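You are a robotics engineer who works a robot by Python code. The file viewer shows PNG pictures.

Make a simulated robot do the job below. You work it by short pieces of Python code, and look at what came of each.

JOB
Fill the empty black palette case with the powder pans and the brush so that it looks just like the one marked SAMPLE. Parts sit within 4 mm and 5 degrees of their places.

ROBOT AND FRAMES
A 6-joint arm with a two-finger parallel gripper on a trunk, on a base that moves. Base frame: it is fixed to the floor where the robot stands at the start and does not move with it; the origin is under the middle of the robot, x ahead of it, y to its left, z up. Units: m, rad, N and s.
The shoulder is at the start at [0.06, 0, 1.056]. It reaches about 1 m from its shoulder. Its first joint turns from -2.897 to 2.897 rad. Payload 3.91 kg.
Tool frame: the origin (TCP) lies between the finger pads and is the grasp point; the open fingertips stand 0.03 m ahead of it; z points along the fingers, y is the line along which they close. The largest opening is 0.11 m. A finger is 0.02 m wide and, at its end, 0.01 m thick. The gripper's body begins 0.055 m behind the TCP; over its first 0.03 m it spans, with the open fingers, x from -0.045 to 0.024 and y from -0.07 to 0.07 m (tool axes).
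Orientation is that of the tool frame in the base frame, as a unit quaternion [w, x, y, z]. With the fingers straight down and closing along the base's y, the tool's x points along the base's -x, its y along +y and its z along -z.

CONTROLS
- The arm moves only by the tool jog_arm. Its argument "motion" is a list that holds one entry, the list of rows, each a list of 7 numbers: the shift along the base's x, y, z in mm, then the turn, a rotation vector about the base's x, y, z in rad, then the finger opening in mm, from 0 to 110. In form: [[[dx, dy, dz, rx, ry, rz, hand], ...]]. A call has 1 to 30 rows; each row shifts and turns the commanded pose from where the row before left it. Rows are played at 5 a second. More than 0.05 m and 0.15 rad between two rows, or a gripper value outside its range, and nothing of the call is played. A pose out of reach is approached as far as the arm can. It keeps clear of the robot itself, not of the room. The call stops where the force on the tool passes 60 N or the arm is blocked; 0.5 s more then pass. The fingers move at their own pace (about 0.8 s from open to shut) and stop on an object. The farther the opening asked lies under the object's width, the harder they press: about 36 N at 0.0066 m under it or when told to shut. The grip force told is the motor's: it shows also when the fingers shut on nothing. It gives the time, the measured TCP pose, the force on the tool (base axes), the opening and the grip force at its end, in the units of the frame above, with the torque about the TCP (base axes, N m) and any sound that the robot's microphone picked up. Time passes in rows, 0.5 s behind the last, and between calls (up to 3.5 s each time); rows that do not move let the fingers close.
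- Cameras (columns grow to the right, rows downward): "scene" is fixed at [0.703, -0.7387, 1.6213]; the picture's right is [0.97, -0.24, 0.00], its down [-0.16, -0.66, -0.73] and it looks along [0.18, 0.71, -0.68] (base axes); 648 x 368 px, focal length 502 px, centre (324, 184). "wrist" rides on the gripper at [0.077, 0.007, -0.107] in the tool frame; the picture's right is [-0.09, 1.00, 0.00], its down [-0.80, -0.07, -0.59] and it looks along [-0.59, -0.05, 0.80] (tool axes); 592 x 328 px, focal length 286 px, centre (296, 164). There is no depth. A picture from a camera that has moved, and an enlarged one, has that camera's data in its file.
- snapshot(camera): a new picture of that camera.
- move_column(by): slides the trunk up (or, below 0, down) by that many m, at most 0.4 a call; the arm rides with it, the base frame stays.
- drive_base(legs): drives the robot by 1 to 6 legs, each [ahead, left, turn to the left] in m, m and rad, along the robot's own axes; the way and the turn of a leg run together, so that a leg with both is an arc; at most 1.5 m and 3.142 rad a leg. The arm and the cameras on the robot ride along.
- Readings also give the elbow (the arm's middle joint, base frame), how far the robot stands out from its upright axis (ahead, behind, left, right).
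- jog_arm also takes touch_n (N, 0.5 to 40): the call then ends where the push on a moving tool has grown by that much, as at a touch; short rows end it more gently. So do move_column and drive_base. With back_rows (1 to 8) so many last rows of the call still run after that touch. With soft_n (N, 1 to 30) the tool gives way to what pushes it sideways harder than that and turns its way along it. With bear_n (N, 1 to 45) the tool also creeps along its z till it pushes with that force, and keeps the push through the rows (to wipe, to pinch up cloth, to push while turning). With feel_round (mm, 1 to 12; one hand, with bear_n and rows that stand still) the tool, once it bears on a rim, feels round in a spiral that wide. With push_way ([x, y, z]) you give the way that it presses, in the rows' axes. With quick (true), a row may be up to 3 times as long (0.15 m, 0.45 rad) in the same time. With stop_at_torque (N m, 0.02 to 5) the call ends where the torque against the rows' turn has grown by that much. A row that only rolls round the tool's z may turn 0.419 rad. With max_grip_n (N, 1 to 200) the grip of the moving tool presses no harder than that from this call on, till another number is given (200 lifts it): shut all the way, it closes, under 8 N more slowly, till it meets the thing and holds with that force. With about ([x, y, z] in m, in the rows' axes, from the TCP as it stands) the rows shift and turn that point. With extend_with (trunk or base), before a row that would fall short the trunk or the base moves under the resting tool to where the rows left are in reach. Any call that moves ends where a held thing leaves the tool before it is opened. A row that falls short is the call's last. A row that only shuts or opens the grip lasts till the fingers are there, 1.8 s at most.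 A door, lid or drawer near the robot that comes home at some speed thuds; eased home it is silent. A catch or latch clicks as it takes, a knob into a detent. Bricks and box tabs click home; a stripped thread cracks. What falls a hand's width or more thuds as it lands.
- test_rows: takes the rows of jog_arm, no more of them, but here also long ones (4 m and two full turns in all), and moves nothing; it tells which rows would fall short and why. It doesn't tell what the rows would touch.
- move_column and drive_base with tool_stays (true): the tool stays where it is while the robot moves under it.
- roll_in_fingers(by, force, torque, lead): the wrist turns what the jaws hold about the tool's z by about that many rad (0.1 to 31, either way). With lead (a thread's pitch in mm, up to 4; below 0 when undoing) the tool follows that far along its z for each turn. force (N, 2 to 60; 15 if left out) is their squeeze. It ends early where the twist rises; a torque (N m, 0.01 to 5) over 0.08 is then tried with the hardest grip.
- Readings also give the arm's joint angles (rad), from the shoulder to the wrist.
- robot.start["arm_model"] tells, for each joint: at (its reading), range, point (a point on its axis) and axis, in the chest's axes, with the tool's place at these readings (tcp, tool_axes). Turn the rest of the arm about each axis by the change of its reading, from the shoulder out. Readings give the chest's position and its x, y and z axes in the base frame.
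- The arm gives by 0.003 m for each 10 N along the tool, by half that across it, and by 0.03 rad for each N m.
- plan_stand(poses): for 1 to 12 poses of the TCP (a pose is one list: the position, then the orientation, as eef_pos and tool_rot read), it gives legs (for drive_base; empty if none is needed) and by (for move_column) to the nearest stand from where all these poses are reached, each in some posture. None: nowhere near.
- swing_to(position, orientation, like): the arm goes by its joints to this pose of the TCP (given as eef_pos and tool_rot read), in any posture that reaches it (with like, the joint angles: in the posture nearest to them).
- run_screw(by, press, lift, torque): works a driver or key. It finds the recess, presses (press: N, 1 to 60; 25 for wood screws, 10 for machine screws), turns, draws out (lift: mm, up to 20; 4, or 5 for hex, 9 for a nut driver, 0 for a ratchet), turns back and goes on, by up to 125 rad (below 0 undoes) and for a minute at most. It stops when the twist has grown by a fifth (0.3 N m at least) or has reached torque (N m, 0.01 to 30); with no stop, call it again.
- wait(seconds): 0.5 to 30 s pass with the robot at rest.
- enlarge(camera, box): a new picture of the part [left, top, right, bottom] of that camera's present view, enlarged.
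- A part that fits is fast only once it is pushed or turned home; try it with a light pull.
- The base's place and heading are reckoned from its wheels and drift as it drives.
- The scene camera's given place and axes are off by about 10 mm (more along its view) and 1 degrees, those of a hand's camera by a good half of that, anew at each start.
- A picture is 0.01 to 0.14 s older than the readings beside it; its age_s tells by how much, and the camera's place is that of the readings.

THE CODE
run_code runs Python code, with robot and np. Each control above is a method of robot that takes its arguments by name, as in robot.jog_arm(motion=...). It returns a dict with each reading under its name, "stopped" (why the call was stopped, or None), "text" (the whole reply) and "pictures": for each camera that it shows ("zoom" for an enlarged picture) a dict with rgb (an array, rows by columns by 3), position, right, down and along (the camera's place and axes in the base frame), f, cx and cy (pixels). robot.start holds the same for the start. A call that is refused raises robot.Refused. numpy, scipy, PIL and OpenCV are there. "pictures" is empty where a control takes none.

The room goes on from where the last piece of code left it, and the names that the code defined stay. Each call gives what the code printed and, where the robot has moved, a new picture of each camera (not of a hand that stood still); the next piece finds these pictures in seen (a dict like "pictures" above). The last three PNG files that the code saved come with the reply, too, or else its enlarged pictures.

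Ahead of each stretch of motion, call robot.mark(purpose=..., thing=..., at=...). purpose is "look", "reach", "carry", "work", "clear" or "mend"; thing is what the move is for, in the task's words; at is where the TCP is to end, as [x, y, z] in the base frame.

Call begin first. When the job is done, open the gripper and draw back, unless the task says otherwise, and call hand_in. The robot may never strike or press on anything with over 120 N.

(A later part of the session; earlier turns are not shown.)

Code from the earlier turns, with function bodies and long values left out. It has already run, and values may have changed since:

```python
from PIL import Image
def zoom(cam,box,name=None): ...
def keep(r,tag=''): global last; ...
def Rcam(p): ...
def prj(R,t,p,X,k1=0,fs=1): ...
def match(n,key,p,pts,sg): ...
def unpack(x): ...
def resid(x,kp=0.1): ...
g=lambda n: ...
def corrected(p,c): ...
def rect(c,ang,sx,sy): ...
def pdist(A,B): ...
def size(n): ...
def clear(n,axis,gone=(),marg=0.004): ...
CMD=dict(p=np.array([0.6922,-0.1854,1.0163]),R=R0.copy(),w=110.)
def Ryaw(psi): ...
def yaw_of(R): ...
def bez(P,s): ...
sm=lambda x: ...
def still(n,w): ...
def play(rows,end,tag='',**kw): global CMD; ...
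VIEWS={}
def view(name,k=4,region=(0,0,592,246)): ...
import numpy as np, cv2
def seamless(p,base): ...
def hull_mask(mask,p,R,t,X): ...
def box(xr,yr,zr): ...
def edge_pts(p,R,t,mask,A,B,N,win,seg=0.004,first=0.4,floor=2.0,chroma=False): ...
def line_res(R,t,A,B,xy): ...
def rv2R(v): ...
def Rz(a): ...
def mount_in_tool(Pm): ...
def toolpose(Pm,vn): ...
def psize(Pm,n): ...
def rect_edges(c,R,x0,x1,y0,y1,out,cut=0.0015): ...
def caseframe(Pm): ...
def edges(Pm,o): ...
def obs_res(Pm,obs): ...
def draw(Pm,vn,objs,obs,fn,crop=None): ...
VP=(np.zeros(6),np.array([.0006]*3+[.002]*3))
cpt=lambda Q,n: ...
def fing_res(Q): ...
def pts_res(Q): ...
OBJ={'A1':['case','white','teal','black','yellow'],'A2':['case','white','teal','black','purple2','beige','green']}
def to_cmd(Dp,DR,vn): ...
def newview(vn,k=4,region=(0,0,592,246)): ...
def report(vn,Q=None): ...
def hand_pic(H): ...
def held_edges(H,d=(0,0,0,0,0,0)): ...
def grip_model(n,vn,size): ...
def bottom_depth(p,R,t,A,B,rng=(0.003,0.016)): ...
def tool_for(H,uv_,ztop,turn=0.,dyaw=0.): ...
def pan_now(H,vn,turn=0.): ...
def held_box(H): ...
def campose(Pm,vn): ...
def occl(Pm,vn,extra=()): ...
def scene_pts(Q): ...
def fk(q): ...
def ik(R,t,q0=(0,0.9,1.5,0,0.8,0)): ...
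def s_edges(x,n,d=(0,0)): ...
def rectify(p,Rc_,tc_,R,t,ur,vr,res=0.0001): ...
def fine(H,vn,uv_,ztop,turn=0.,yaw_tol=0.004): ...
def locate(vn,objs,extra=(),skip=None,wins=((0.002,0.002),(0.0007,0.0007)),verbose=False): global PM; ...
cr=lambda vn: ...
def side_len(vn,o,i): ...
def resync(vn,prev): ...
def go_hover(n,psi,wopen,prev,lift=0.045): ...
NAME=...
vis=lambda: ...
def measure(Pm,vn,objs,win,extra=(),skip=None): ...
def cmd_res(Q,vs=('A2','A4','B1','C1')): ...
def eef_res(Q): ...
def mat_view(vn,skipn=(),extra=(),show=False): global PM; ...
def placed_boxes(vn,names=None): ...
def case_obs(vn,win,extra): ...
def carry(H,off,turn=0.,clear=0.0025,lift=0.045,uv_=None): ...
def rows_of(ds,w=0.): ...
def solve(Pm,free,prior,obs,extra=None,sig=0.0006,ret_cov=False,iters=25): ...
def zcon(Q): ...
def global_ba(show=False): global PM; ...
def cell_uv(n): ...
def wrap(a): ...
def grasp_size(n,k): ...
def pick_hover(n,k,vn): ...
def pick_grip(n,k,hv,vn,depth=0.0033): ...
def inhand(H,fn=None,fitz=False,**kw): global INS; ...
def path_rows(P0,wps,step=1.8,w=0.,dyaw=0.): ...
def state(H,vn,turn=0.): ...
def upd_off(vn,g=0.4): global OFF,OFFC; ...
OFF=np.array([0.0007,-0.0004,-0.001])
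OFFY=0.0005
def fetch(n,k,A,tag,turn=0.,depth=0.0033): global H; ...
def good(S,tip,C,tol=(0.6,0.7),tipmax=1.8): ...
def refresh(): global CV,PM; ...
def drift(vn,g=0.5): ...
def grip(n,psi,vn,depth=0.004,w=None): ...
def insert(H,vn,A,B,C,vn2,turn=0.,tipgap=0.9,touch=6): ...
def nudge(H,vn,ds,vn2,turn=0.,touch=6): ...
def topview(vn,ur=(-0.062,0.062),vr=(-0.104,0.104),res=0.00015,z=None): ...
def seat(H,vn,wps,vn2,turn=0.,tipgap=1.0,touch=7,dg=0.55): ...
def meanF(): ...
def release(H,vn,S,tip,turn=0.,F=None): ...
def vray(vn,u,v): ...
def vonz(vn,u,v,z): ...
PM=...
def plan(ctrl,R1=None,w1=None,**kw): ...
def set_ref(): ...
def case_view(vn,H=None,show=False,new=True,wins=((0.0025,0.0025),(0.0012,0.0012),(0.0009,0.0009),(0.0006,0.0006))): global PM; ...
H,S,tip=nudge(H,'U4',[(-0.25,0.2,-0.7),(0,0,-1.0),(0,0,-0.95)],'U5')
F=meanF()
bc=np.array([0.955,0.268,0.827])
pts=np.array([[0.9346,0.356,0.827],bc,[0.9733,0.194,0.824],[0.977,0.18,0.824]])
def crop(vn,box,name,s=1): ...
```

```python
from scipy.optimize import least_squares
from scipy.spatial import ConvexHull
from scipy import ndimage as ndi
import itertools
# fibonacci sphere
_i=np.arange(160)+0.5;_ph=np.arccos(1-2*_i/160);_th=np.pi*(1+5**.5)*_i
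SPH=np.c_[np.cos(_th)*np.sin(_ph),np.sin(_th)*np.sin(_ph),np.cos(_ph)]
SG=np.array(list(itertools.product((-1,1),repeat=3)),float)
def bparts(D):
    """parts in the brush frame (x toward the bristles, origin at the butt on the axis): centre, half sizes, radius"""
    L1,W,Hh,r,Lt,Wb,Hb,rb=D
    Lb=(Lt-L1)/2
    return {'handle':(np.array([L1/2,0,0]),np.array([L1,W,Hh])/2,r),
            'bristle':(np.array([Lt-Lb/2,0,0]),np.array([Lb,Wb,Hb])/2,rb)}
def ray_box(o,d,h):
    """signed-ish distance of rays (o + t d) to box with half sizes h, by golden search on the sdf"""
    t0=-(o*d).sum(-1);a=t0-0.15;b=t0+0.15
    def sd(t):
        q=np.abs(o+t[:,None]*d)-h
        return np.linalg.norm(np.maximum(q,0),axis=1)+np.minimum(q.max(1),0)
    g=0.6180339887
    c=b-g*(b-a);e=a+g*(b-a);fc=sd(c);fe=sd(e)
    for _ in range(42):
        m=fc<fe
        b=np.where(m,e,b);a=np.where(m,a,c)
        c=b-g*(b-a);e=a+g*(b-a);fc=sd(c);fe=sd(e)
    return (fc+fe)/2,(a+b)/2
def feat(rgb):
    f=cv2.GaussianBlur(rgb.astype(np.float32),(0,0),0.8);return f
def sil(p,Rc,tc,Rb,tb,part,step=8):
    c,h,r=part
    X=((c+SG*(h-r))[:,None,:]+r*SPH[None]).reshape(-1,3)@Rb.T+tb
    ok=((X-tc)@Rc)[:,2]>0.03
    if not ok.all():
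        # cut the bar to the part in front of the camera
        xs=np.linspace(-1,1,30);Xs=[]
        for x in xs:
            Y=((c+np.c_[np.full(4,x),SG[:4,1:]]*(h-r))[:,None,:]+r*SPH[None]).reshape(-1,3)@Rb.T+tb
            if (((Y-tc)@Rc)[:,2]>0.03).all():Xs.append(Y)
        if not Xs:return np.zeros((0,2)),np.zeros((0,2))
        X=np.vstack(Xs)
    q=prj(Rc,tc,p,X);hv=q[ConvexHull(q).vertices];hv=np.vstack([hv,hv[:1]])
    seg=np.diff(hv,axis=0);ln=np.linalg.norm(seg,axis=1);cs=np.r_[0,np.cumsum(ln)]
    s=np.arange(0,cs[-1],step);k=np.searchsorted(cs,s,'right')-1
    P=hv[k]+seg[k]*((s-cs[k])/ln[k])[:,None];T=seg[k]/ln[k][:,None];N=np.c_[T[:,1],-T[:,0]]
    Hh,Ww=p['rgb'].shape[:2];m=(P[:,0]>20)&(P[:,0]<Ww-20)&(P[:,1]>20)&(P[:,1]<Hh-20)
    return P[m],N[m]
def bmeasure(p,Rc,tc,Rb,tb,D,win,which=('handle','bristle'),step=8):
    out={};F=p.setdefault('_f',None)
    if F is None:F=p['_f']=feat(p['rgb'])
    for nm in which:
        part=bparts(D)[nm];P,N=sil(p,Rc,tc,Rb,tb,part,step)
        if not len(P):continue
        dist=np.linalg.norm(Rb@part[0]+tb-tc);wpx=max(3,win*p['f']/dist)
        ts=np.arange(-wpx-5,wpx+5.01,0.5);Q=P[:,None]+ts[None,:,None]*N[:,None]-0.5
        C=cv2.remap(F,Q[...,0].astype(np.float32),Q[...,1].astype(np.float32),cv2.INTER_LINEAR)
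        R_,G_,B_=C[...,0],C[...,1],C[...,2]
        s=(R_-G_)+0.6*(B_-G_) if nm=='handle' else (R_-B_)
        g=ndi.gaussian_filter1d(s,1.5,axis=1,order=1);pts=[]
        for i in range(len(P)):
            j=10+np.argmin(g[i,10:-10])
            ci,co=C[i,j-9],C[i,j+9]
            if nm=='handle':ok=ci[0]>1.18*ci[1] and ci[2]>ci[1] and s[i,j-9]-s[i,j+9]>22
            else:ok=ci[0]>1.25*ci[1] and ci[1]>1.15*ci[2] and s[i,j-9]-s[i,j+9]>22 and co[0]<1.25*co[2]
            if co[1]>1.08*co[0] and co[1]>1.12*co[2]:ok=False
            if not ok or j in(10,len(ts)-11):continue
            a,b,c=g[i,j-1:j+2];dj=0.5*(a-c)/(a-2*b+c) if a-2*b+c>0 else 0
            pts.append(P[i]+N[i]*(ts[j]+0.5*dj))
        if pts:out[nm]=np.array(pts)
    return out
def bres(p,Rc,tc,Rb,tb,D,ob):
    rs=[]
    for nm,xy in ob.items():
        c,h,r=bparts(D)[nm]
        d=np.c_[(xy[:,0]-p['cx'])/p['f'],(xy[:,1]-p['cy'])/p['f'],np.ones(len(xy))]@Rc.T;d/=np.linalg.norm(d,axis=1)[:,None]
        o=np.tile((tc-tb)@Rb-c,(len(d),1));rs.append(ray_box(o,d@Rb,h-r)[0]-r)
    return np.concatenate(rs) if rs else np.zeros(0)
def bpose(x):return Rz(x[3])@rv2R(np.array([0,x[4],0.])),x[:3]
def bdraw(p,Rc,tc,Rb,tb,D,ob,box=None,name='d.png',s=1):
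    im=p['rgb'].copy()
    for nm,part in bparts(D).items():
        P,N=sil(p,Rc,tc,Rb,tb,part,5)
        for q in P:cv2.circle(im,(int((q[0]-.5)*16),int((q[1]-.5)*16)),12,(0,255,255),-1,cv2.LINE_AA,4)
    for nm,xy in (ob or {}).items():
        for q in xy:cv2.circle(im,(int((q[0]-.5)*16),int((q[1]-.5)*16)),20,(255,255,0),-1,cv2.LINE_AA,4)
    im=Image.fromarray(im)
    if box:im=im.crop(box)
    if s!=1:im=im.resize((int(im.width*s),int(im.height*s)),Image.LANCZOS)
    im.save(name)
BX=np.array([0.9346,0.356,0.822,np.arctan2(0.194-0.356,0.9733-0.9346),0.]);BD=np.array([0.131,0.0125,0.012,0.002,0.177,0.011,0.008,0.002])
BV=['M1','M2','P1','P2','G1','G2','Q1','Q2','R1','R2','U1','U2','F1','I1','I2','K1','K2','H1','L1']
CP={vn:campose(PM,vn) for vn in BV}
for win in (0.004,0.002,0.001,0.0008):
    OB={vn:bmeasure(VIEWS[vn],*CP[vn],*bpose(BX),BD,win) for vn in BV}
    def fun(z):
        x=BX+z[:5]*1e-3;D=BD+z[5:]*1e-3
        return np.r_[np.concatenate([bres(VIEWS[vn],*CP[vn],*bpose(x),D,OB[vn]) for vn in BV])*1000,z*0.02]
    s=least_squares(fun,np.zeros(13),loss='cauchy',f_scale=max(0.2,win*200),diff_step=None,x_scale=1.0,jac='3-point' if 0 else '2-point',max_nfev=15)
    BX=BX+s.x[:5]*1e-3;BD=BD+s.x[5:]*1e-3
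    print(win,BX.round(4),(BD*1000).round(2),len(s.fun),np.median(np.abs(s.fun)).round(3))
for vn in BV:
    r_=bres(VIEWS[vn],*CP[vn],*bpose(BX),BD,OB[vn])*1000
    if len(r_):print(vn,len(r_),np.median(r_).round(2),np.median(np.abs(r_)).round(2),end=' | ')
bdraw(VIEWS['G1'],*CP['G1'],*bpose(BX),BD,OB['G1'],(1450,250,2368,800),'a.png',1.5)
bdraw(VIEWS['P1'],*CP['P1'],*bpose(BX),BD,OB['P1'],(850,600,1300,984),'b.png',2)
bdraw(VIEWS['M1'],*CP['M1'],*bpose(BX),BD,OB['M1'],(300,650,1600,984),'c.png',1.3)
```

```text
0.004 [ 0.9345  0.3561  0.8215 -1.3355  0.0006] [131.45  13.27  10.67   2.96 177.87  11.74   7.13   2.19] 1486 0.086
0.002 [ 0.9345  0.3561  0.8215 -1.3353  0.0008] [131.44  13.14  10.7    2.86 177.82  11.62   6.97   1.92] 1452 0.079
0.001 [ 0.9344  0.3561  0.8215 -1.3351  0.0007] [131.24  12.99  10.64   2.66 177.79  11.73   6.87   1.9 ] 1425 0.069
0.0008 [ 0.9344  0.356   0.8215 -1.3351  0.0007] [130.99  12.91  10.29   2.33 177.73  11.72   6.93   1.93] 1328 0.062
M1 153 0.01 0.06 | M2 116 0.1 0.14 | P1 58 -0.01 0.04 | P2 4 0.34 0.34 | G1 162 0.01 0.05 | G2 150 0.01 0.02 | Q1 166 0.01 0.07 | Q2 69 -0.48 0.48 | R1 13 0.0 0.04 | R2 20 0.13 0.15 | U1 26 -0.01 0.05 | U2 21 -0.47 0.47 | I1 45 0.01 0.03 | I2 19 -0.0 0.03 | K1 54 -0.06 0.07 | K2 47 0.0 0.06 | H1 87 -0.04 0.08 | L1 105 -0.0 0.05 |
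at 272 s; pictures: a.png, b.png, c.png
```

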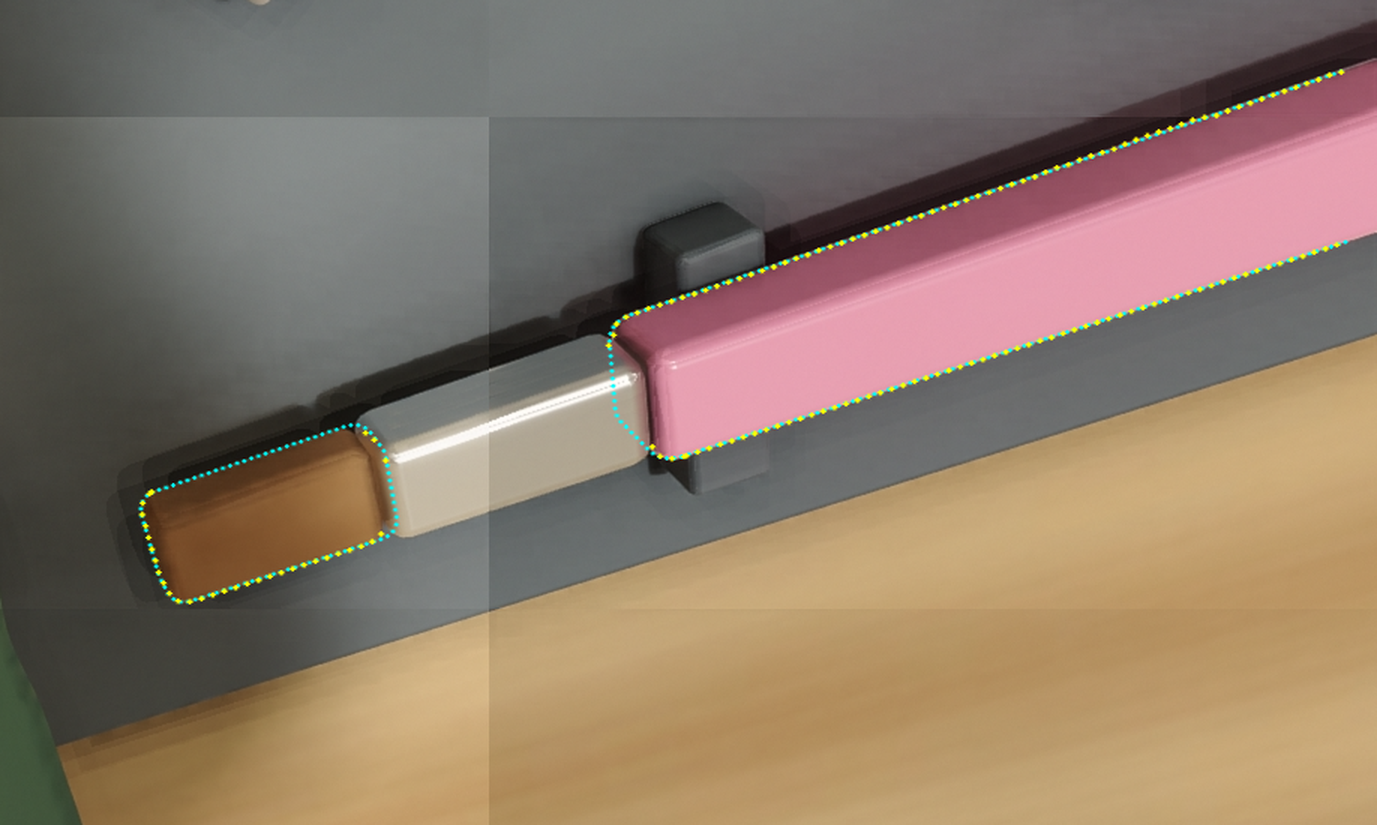

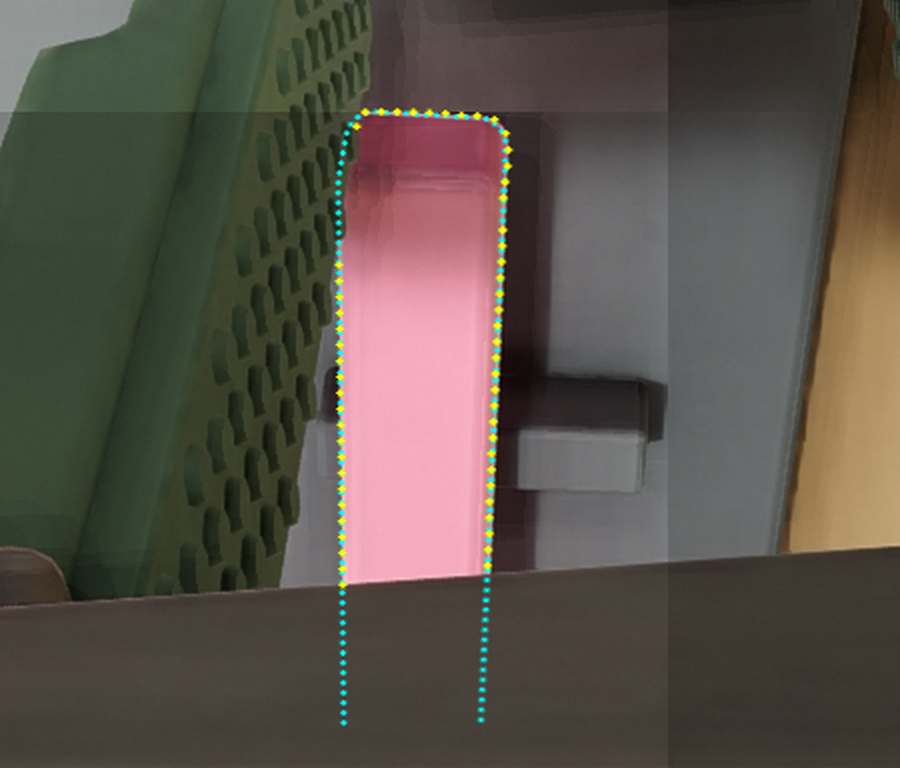

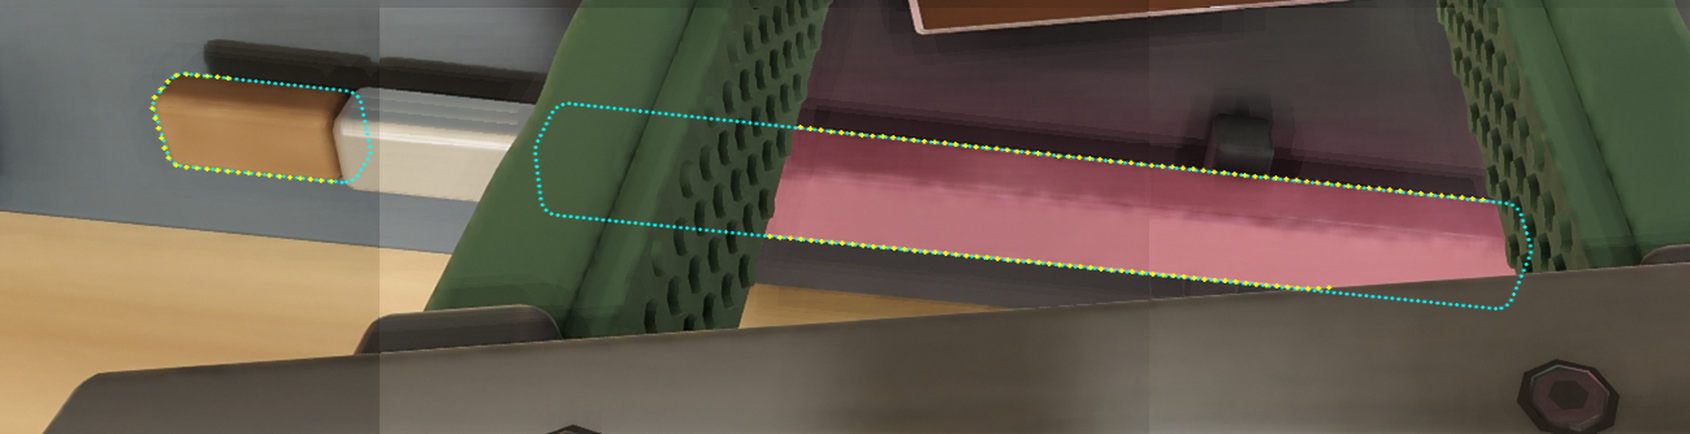

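```python
print(PM['dims']*1000)
c,R=caseframe(PM)
for i,(A,B,N) in enumerate(edges(PM,'case')):print(i,((A-c)@R*1000).round(1),((B-c)@R*1000).round(1))
S4=np.array([c+R@[u,v,0] for u,v in((-.071,.09),(-.071,0),(-.071,-.09))]);S4[:,2]=PM['z'][1]
for vn,p in VIEWS.items():
    try:R_,t_=campose(PM,vn)
    except:continue
    q=prj(R_,t_,p,S4);Hh,Ww=p['rgb'].shape[:2]
    ins=((q[:,0]>0)&(q[:,0]<Ww)&(q[:,1]>0)&(q[:,1]<Hh)&(((S4-t_)@R_)[:,2]>0))
    if ins.sum()>=2:print(vn,ins.astype(int),((t_-c)@R*1000).round(0),end=' | ')
```

```text
[ 56.3549  98.8014  65.7462  90.0976 109.8826  63.7704  78.3317  91.6135]
0 [ 56.4 -95.8   0. ] [56.4 95.8  0. ]
1 [-56.4 -95.8   0. ] [-56.4  95.8   0. ]
2 [-53.4  98.8   0. ] [53.4 98.8  0. ]
3 [-53.4 -98.8   0. ] [ 53.4 -98.8   0. ]
4 [  65.7 -106.9    0. ] [ 65.7 106.9   0. ]
5 [ -90.1 -106.9    0. ] [-90.1 106.9   0. ]
6 [-87.1 109.9   0. ] [ 62.7 109.9   0. ]
7 [ -87.1 -109.9    0. ] [  62.7 -109.9    0. ]
8 [-63.8 -88.6   0. ] [-63.8  88.6   0. ]
9 [-78.3 -88.6   0. ] [-78.3  88.6   0. ]
10 [-75.3  91.6   0. ] [-66.8  91.6   0. ]
11 [-75.3 -91.6   0. ] [-66.8 -91.6   0. ]
A1 [1 1 1] [-251.    2.  313.] | A2 [1 1 0] [-113.  186.  199.] | B1 [1 1 1] [-125.   37.  150.] | c2 [0 1 1] [-294. -570.  801.] | B2 [1 1 1] [-125.   39.  146.] | B3 [1 1 1] [-125.   39.  146.] | B4 [1 1 1] [-124.   38.  141.] | B5 [1 1 1] [-124.   38.  141.] | B6 [1 1 1] [-125.   38.  141.] | D1 [1 1 1] [-124.    9.  152.] | D2 [1 1 1] [-124.    9.  146.] | D3 [1 1 1] [-126.    9.  146.] | D4 [1 1 1] [-125.   10.  146.] | D5 [1 1 1] [-125.   10.  147.] | E3 [1 1 1] [-124.   80.  152.] | E4 [1 1 0] [-125.   80.  149.] | E5 [1 1 0] [-126.   80.  145.] | E6 [1 1 0] [-126.   81.  146.] | F3 [1 1 0] [-99.  93. 153.] | F4 [1 1 0] [-100.   95.  144.] | F5 [1 1 0] [-100.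   95.  144.] | G3 [1 1 0] [-94.  66. 154.] | G4 [1 1 0] [-97.  66. 146.] | G5 [1 1 0] [-97.  68. 146.] | G6 [1 1 0] [-97.  70. 147.] | G7 [1 1 0] [-98.  70. 147.] | H3 [1 1 1] [-96.  36. 154.] | H4 [1 1 1] [-98.  39. 146.] | H5 [1 1 1] [-97.  38. 146.] | M3 [1 1 1] [-109.  -33.  154.] | M4 [1 1 1] [-111.  -30.  147.] | M5 [1 1 1] [-112.  -31.  147.] | R3 [0 1 1] [-122.  -74.  154.] | R4 [0 1 1] [-125.  -73.  147.] | R5 [0 1 1] [-127.  -75.  147.] | T3 [0 1 1] [-97. -77. 154.] | T4 [0 1 1] [-99. -75. 146.] | T5 [0 1 1] [-100.  -75.  146.] |
at 272 s; pictures: none, as the robot has not moved
```

```python
ims=[]
for vn in ('H3','M3','E3','T3'):
    im=topview(vn,ur=(-0.095,-0.045),vr=(-0.112,0.112),res=0.00014,z=PM['z'][1]).copy()
    im=(255*(im/255.)**0.55).astype(np.uint8)
    f=lambda u,v:(int(round((0.112-v)/0.00014)),int(round((-0.045-u)/0.00014)))
    for v in np.arange(-.09,.091,.01):
        for u in(-.0638,-.0783):cv2.circle(im,f(u,v),1,(0,255,255),-1)
    for v in(-.0916,.0916):
        for u in(-.066,-.071,-.076):cv2.circle(im,f(u,v),1,(0,255,255),-1)
    ims.append(im)
Image.fromarray(np.vstack(ims)).save('a.png')
p=zoom('scene',[460,310,460+108,310+58],'sz')
```

```text
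at 272 s; pictures: a.png, sz.png
```

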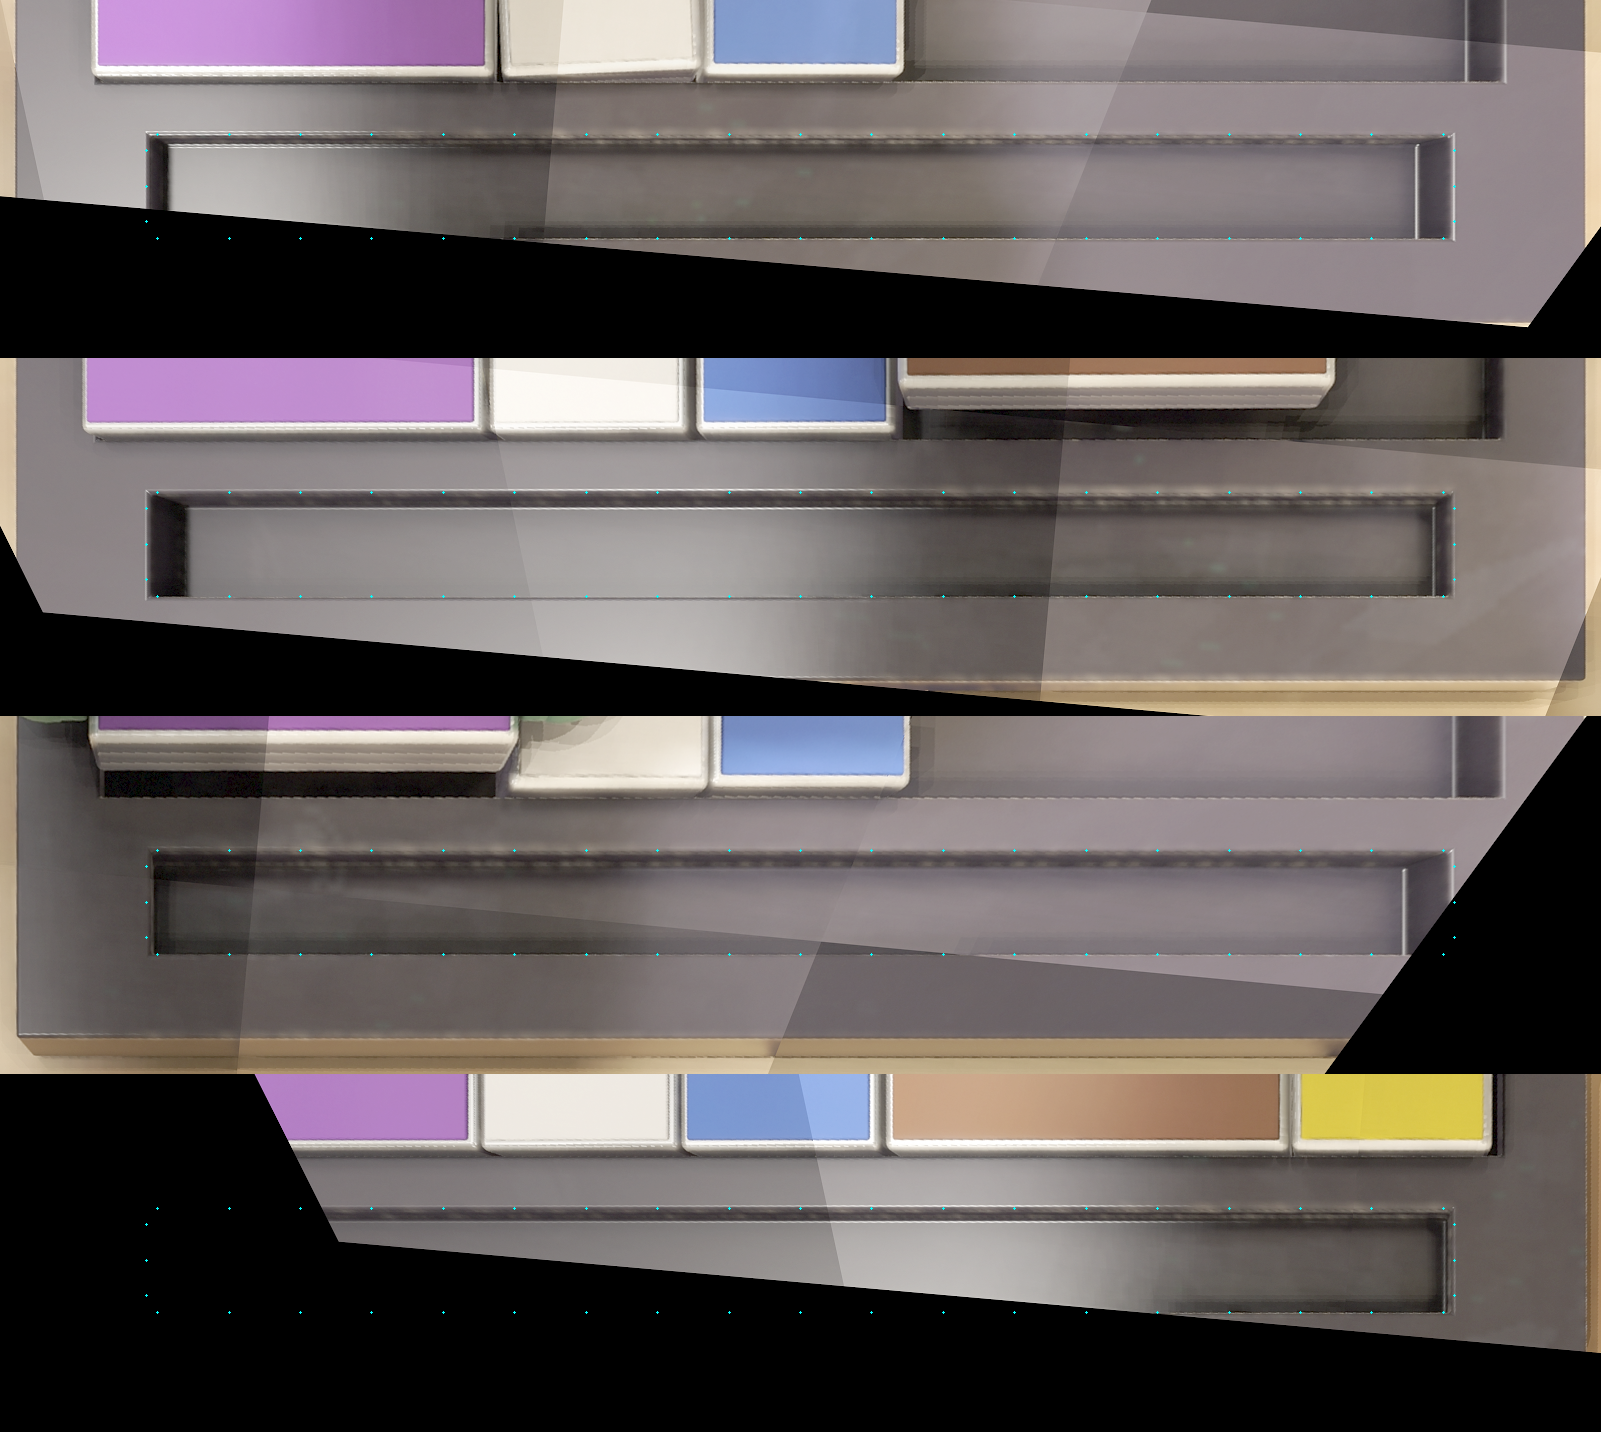

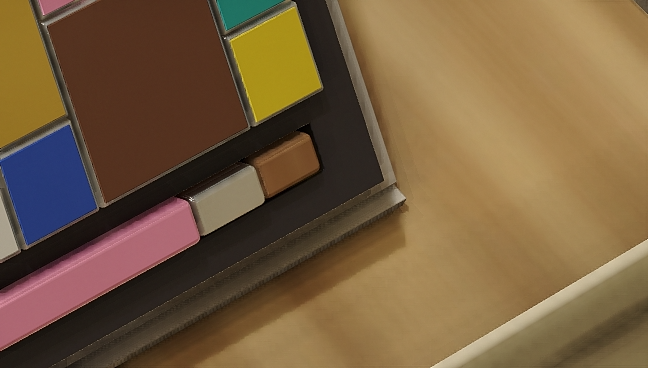

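```python
Rb,tb=bpose(BX);SGRIP=0.087
GP=tb+Rb@[SGRIP,0,0];ZTOP=BX[2]+BD[2]/2;print(GP,ZTOP)
robot.mark(purpose='reach',thing=NAME['brush'],at=[float(GP[0]),float(GP[1]),float(ZTOP+0.026)])
tp=np.r_[GP[:2],ZTOP+0.03+0.006]-OFF;tR=Ryaw(BX[3]-OFFY)
rows,end=plan([CMD['p']+[0,0,0.06],tp+[0,0,0.045],tp],tR,22,vmax=0.042,rwin=(0.15,0.85),wwin=(0.2,0.7))
print(robot.test_rows(motion=[rows])['text'][:300])
r=play(rows+still(2,22),end,'hover brush')
def brush_view(vn,wins=(0.003,0.0015,0.0008)):
    global PM
    p=newview(vn);k='v_'+vn
    for win in wins:
        ob=bmeasure(p,*campose(PM,vn),*bpose(BX),BD,win,which=('handle',))
        def fun(z):
            Q=dict(PM);Q[k]=z*1e-3;tt=toolpose(Q,vn)[1]
            return np.r_[bres(p,*campose(Q,vn),*bpose(BX),BD,ob)*1000/0.5,Q[k]/VP[1]*0.5,(tt-p['eef'])/.0007*0.5,(tt-p['cmd']['p']-OFF)/[.001,.001,.0005]*0.5]
        s=least_squares(fun,PM[k]*1e3+1e-9,loss='soft_l1',f_scale=max(0.6,win*500),diff_step=None,max_nfev=25);PM[k]=s.x*1e-3
    r_=bres(p,*campose(PM,vn),*bpose(BX),BD,ob)*1000;report(vn)
    Rt,tt=toolpose(PM,vn);print('  n',len(r_),'res',np.median(r_).round(2),np.median(np.abs(r_)).round(2),'grip point in tool mm',(Rt.T@(np.r_[GP[:2],ZTOP]-tt)*1000).round(2),'yaw off',round(wrap(BX[3]-yaw_of(Rt)),4))
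    bdraw(p,*campose(PM,vn),*bpose(BX),BD,ob,(700,0,1700,984),'d.png')
    return ob
ob=brush_view('W1')
```

```text
[0.9548 0.2714 0.8214] 0.8266561733449117
every row is in reach
hover brush t 277.4 pos [0.9535 0.2708 0.8624] q [-0.002  0.619  0.786  0.001] F [-0.6, 0.5, 0.1] w 0.0227 g 0.1 stop None
   cmd [0.9534 0.2735 0.8633] read-cmd mm [ 0.1 -2.7 -0.9] rot [0.004  0.0019 0.0014] rows 22
W1 tool [0.9545 0.2712 0.8626] yaw -1.3351 tilt [-0.0033  0.0029] true-cmd [ 1.16 -2.26 -0.71] [0.0029 0.0033 0.0004] true-eef [1.  0.4 0.2] v [-0.4 -0.2 -1.1 -0.2  0.7  1.4]
  n 186 res 0.02 0.04 grip point in tool mm [-0.01  0.36 35.95] yaw off 0.0001
at 277 s; pictures: scene, wrist, d.png
```

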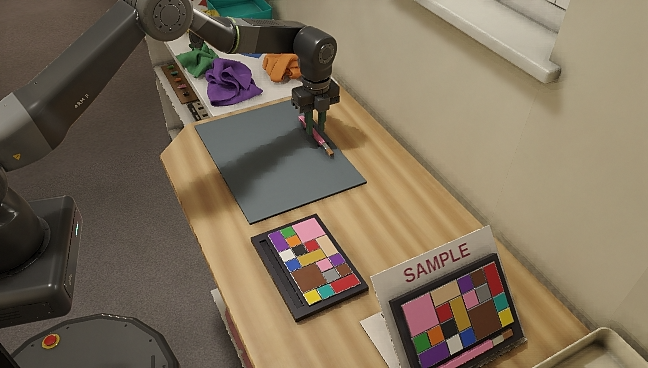

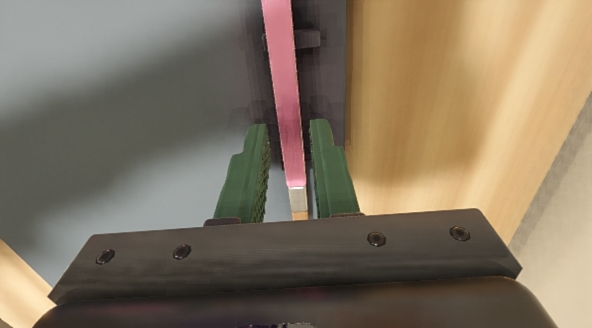

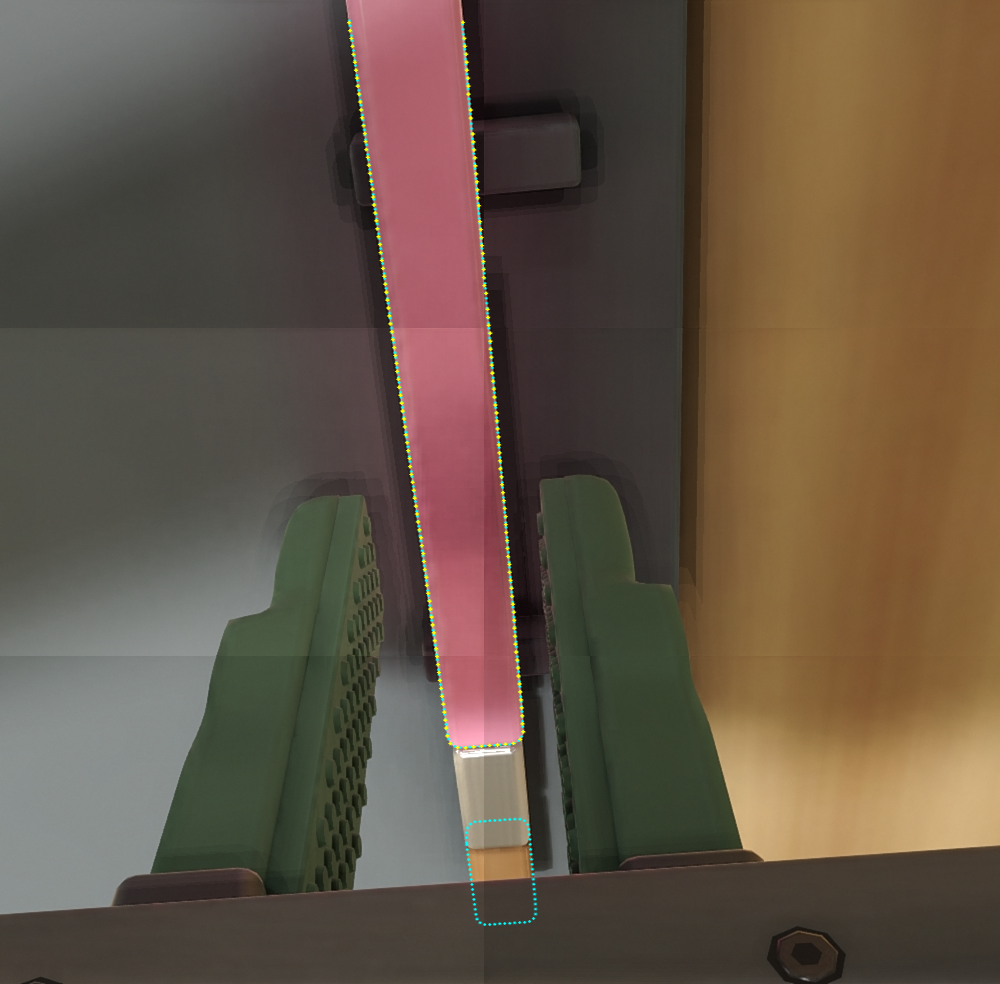

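```python
zoom('scene',[240,205,240+216,205+123],'sz')
depth=0.0042
Rt,tt=toolpose(PM,'W1');d=np.r_[GP[:2],ZTOP+0.03-depth]-tt-drift('W1',0.7);tp=CMD['p']+d;w=CMD['w']
rows,end=plan([tp+[0,0,0.006],tp],CMD['R'],w,vmax=0.006,nmin=3)
rows+=still(1,w)+still(1,0);end['w']=0.
r=play(rows,end,'grip brush',max_grip_n=10)
p=newview('W2')
Rt,tt=toolpose(PM,'W2');Rc,tc=campose(PM,'W2');print('tool',tt,'cmd+OFF',CMD['p']+OFF)
CT=(Rt.T@Rc,Rt.T@(tc-tt))   # camera in the tool frame
def hpose(x):return R0b@rv2R(x[3:]),x[:3]
R0b=np.diag([-1.,1,-1])
def brush_inhand(x0,p,sg=(2,1,0.5,0.01,0.005,0.02),wins=(0.002,0.001,0.0007),name='h.png'):
    """x = grip point on the brush's axis in the tool frame, and a small turn"""
    x=x0.copy();sg=np.array(sg)*[1e-3,1e-3,1e-3,1,1,1]
    def po(x):
        R,t=hpose(x);return R,t-R@[SGRIP,0,0]
    for win in wins:
        ob=bmeasure(p,*CT,*po(x),BD,win,which=('handle',))
        fun=lambda z:np.r_[bres(p,*CT,*po(x0+z*1e-3),BD,ob)*1000/0.5,z*1e-3/sg*0.5]
        s=least_squares(fun,(x-x0)*1e3+1e-9,loss='soft_l1',f_scale=max(0.6,win*500),max_nfev=25);x=x0+s.x*1e-3
    r_=bres(p,*CT,*po(x),BD,ob)*1000
    print('  in hand mm',(x[:3]*1000).round(2),'rot',x[3:].round(4),'depth',round((0.03-x[2]+BD[2]/2)*1000,2),'n',len(r_),'res',np.median(r_).round(2),np.median(np.abs(r_)).round(2))
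    bdraw(p,*CT,*po(x),BD,ob,(700,0,1700,984),name)
    return x
tt2=(tt+CMD['p']+OFF)/2
HX0=np.r_[Rt.T@(GP-tt2),0,0,0];HX0[1]=0;print(HX0)
HX=brush_inhand(HX0,p)
```

```text
grip brush t 279.3 pos [0.9553 0.2712 0.851 ] q [ 0.     0.618  0.786 -0.001] F [-0.5, -0.2, -0.2] w 0.0127 g 6.2 stop None
   cmd [0.9534 0.2735 0.8531] read-cmd mm [ 1.9 -2.3 -2.1] rot [-0.0016  0.0012  0.0029] rows 5
tool [0.9543 0.2719 0.8531] cmd+OFF [0.9548 0.2715 0.8525]
[-0.0003  0.      0.0313  0.      0.      0.    ]
  in hand mm [-0.26 -0.   31.35] rot [0. 0. 0.] depth 3.8 n 161 res 0.05 0.06
at 279 s; pictures: scene, wrist, sz.png, h.png
```

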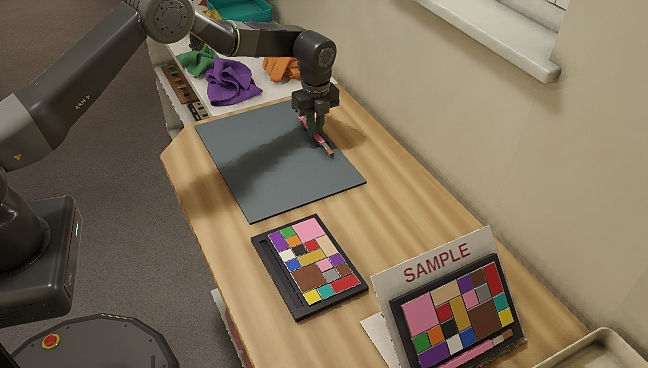

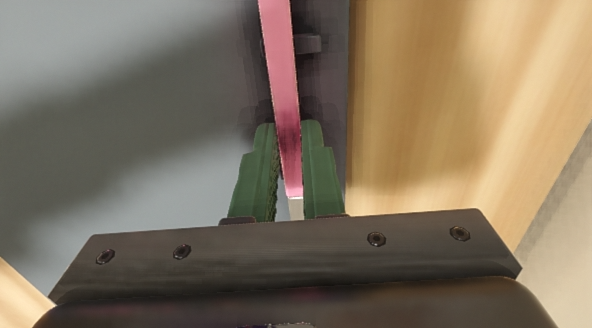

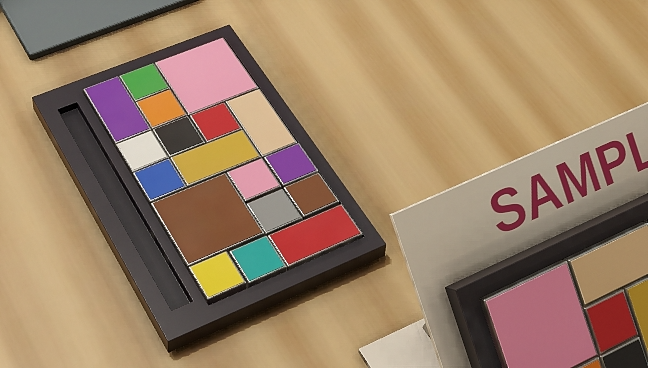

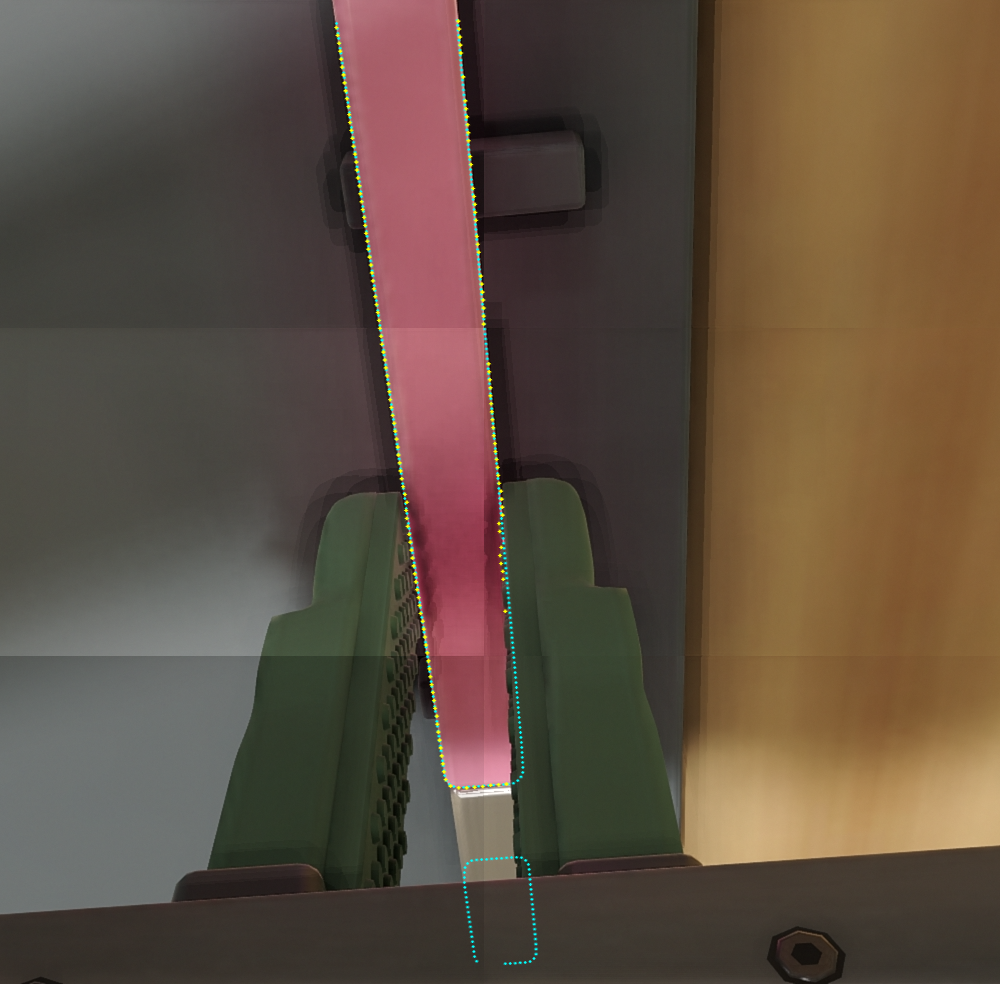

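```python
def lsq(fun,z0,fs):
    def jac(z):
        f0=fun(z);return np.stack([(fun(z+0.01*e)-f0)/0.01 for e in np.eye(len(z))],1)
    s=least_squares(lambda d:fun(z0+d),np.zeros(len(z0)),jac=lambda d:jac(z0+d),loss='cauchy',f_scale=fs,max_nfev=30);return z0+s.x
def brush_inhand(x0,p,sg=(2,1,0.5,0.01,0.005,0.02),wins=(0.002,0.001,0.0007),name='h.png'):
    x=x0.copy();sg=np.array(sg)*[1e-3,1e-3,1e-3,1,1,1]
    def po(x):
        R,t=hpose(x);return R,t-R@[SGRIP,0,0]
    for win in wins:
        ob=bmeasure(p,*CT,*po(x),BD,win,which=('handle',))
        xy=ob['handle'];ob['handle']=xy[~((xy[:,0]>1180)&(xy[:,1]>470)&(xy[:,1]<770))]  # the right finger hides this edge
        fun=lambda z:np.r_[bres(p,*CT,*po(x0+z*1e-3),BD,ob)*1000/0.5,z*1e-3/sg*0.5]
        x=x0+lsq(fun,(x-x0)*1e3,max(0.6,win*500))*1e-3
    r_=bres(p,*CT,*po(x),BD,ob)*1000
    print('  in hand mm',(x[:3]*1000).round(2),'rot',x[3:].round(4),'depth',round((0.03-x[2]+BD[2]/2)*1000,2),'n',len(r_),'res',np.median(r_).round(2),np.median(np.abs(r_)).round(2))
    bdraw(p,*CT,*po(x),BD,ob,(700,0,1700,984),name)
    return x
# the hover view again, with a working solver
def brush_view(vn,wins=(0.003,0.0015,0.0008)):
    p=VIEWS[vn];k='v_'+vn
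    for win in wins:
        ob=bmeasure(p,*campose(PM,vn),*bpose(BX),BD,win,which=('handle',))
        def fun(z):
            Q=dict(PM);Q[k]=z*1e-3;tt=toolpose(Q,vn)[1]
            return np.r_[bres(p,*campose(Q,vn),*bpose(BX),BD,ob)*1000/0.5,Q[k]/VP[1]*0.5,(tt-p['eef'])/.0007*0.5,(tt-p['cmd']['p']-OFF)/[.001,.001,.0005]*0.5]
        PM[k]=lsq(fun,PM[k]*1e3,max(0.6,win*500))*1e-3
    report(vn)
brush_view('W1')
HX=brush_inhand(HX0,VIEWS['W2'])
HXb=brush_inhand(HX0,VIEWS['W2'],sg=(2,1,3,0.01,0.02,0.02))
print(last['grip_width'],last.get('grip_force'),last['text'][:400])
```

```text
W1 tool [0.9545 0.2712 0.8625] yaw -1.3351 tilt [-0.0032  0.0026] true-cmd [ 1.16 -2.31 -0.78] [0.0026 0.0032 0.0005] true-eef [1.  0.4 0.1] v [-0.4 -0.2 -1.2 -0.5  0.6  1.5]
  in hand mm [ 0.05  0.06 30.84] rot [0.0065 0.0028 0.    ] depth 4.31 n 149 res 0.02 0.05
  in hand mm [-0.18  0.07 30.59] rot [-0.0009  0.0158 -0.0012] depth 4.56 n 148 res 0.01 0.03
0.0127 None time: 279.3
eef_pos: [0.9553, 0.2712, 0.851]
tool_rot: [0.0, 0.618, 0.786, -0.001]
ft_force: [-0.5, -0.2, -0.2]
mean force: [-0.06, 0.21, -0.02]
ft_torque: [0.01, 0.03, -0.02]
grip_width: 0.0127
gripper_force: 6.2
joint angles: [-0.473, 1.283, 0.0, 0.628, -0.002, 1.23, 1.808]
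elbow: [0.6352, 0.1819, 1.2283]
joints allow a turn about the tool's z of: [1.047, -4.712]
trunk travel left (down, up): [-
at 279 s; pictures: h.png
```

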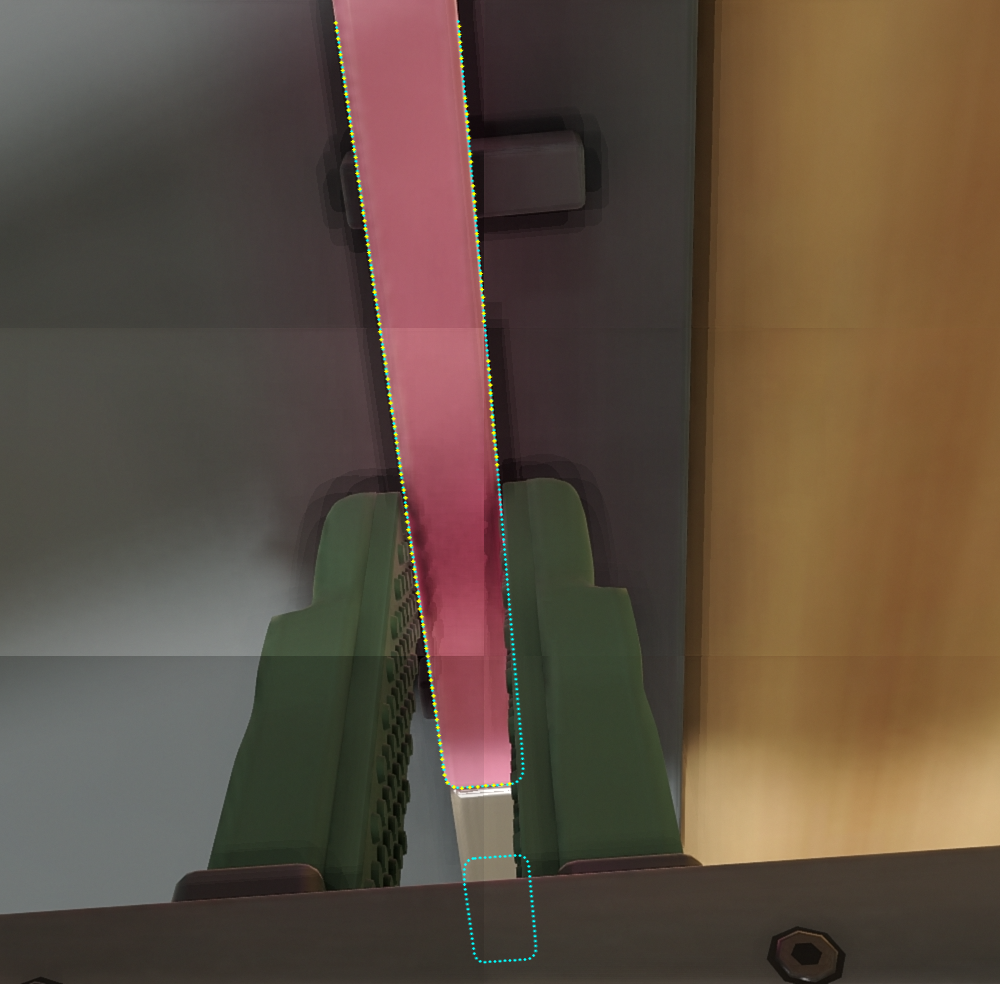

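```python
SLOTU=-0.07105;SMID=BD[4]/2
c,R=caseframe(PM)
Rbt,tbt=hpose(HX)
psi=wrap(PM['case'][2]-np.pi/2);Rt=Ryaw(psi)
dyaw=wrap(psi-np.arctan2(*(Rt@Rbt)[1::-1,0]));print('dyaw',dyaw)
Rt=Ryaw(psi+dyaw)
P=c+R@[SLOTU,SMID-SGRIP,0];P[2]=PM['z'][2]+0.002+BD[2]/2
Dp=P-Rt@tbt;print(Dp)
robot.mark(purpose='carry',thing=NAME['brush'],at=[float(Dp[0]),float(Dp[1]),0.8494])
tp=Dp-OFF;tR=Ryaw(psi+dyaw-OFFY)
rows,end=plan([CMD['p']+[0,0,0.06],tp+[0,0,0.05],tp],tR,0,vmax=0.04,rwin=(0.15,0.85))
print(robot.test_rows(motion=[rows])['text'][:200])
r=play(rows+still(2,0),end,'carry brush')
def brush_H():
    Rbt,tbt=hpose(HX)
    return dict(n='brush',size=(0.19,BD[1]),R=Rbt,t=tbt+Rbt@[0,0,BD[2]/2])
def brush_state(vn):
    c,R=caseframe(PM);Rt,tt=toolpose(PM,vn);Rbt,tbt=hpose(HX);out=[]
    for s in (0,SMID,BD[0],BD[4]):
        X=tt+Rt@(tbt+Rbt@[s-SGRIP,0,-BD[2]/2]);q=(X-c)@R;out.append([q[0]*1000,q[1]*1000,(X[2]-PM['z'][1])*1000])
    out=np.array(out);tip=(tt[2]-0.03-PM['z'][2])*1000
    yaw=(out[3,0]-out[0,0])/(BD[4]*1000)
    print('  u,v,bottom over rim: butt',out[0].round(2),'mid',out[1].round(2),'ferrule',out[2].round(2),'tip',out[3].round(2),'yaw',round(yaw,4),'tips over tops',round(tip,2),'F',meanF().round(2),'T',last['ft_torque'])
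    return out,tip,yaw
newview('W3');HX=brush_inhand(HX,VIEWS['W3'],sg=(1,0.5,0.3,0.005,0.004,0.01))
ob=case_view('W3',brush_H(),new=False);out,tip,yaw=brush_state('W3')
draw(PM,'W3',OBJ['W3'],ob,'d.png',(500,0,2368,984))
```

```text
dyaw -1.2663355467790183e-05
[ 0.7841 -0.1347  0.8565]
every row is in reach
carry brush t 284.0 pos [ 0.7836 -0.1346  0.8551] q [ 0.     0.618  0.786 -0.001] F [0.6, 0.0, -1.3] w 0.0127 g 6.3 stop None
   cmd [ 0.7827 -0.1326  0.8571] read-cmd mm [ 0.9 -2.  -2. ] rot [-0.0016  0.0012  0.0037] rows 20
  in hand mm [ 0.21  0.04 30.76] rot [ 0.0077  0.0037 -0.0001] depth 4.38 n 143 res 0.01 0.02
W3 tool [ 0.7839 -0.1345  0.8563] yaw -1.3358 tilt [ 0.0032 -0.0003] true-cmd [ 1.19 -1.92 -0.79] [-0.0003 -0.0032  0.0004] true-eef [0.3 0.1 1.2] v [-0.9 -0.2  0.8  2.7 -1.6 -1.5]
  u,v,bottom over rim: butt [-71.07  89.21   5.59] mid [-71.08   0.34   5.35] ferrule [-71.09 -41.78   5.23] tip [-71.09 -88.52   5.11] yaw -0.0001 tips over tops 7.85 F [-0.04 -0.07 -0.27] T [-0.02, 0.02, 0.0]
at 284 s; pictures: scene, wrist, h.png, d.png
```

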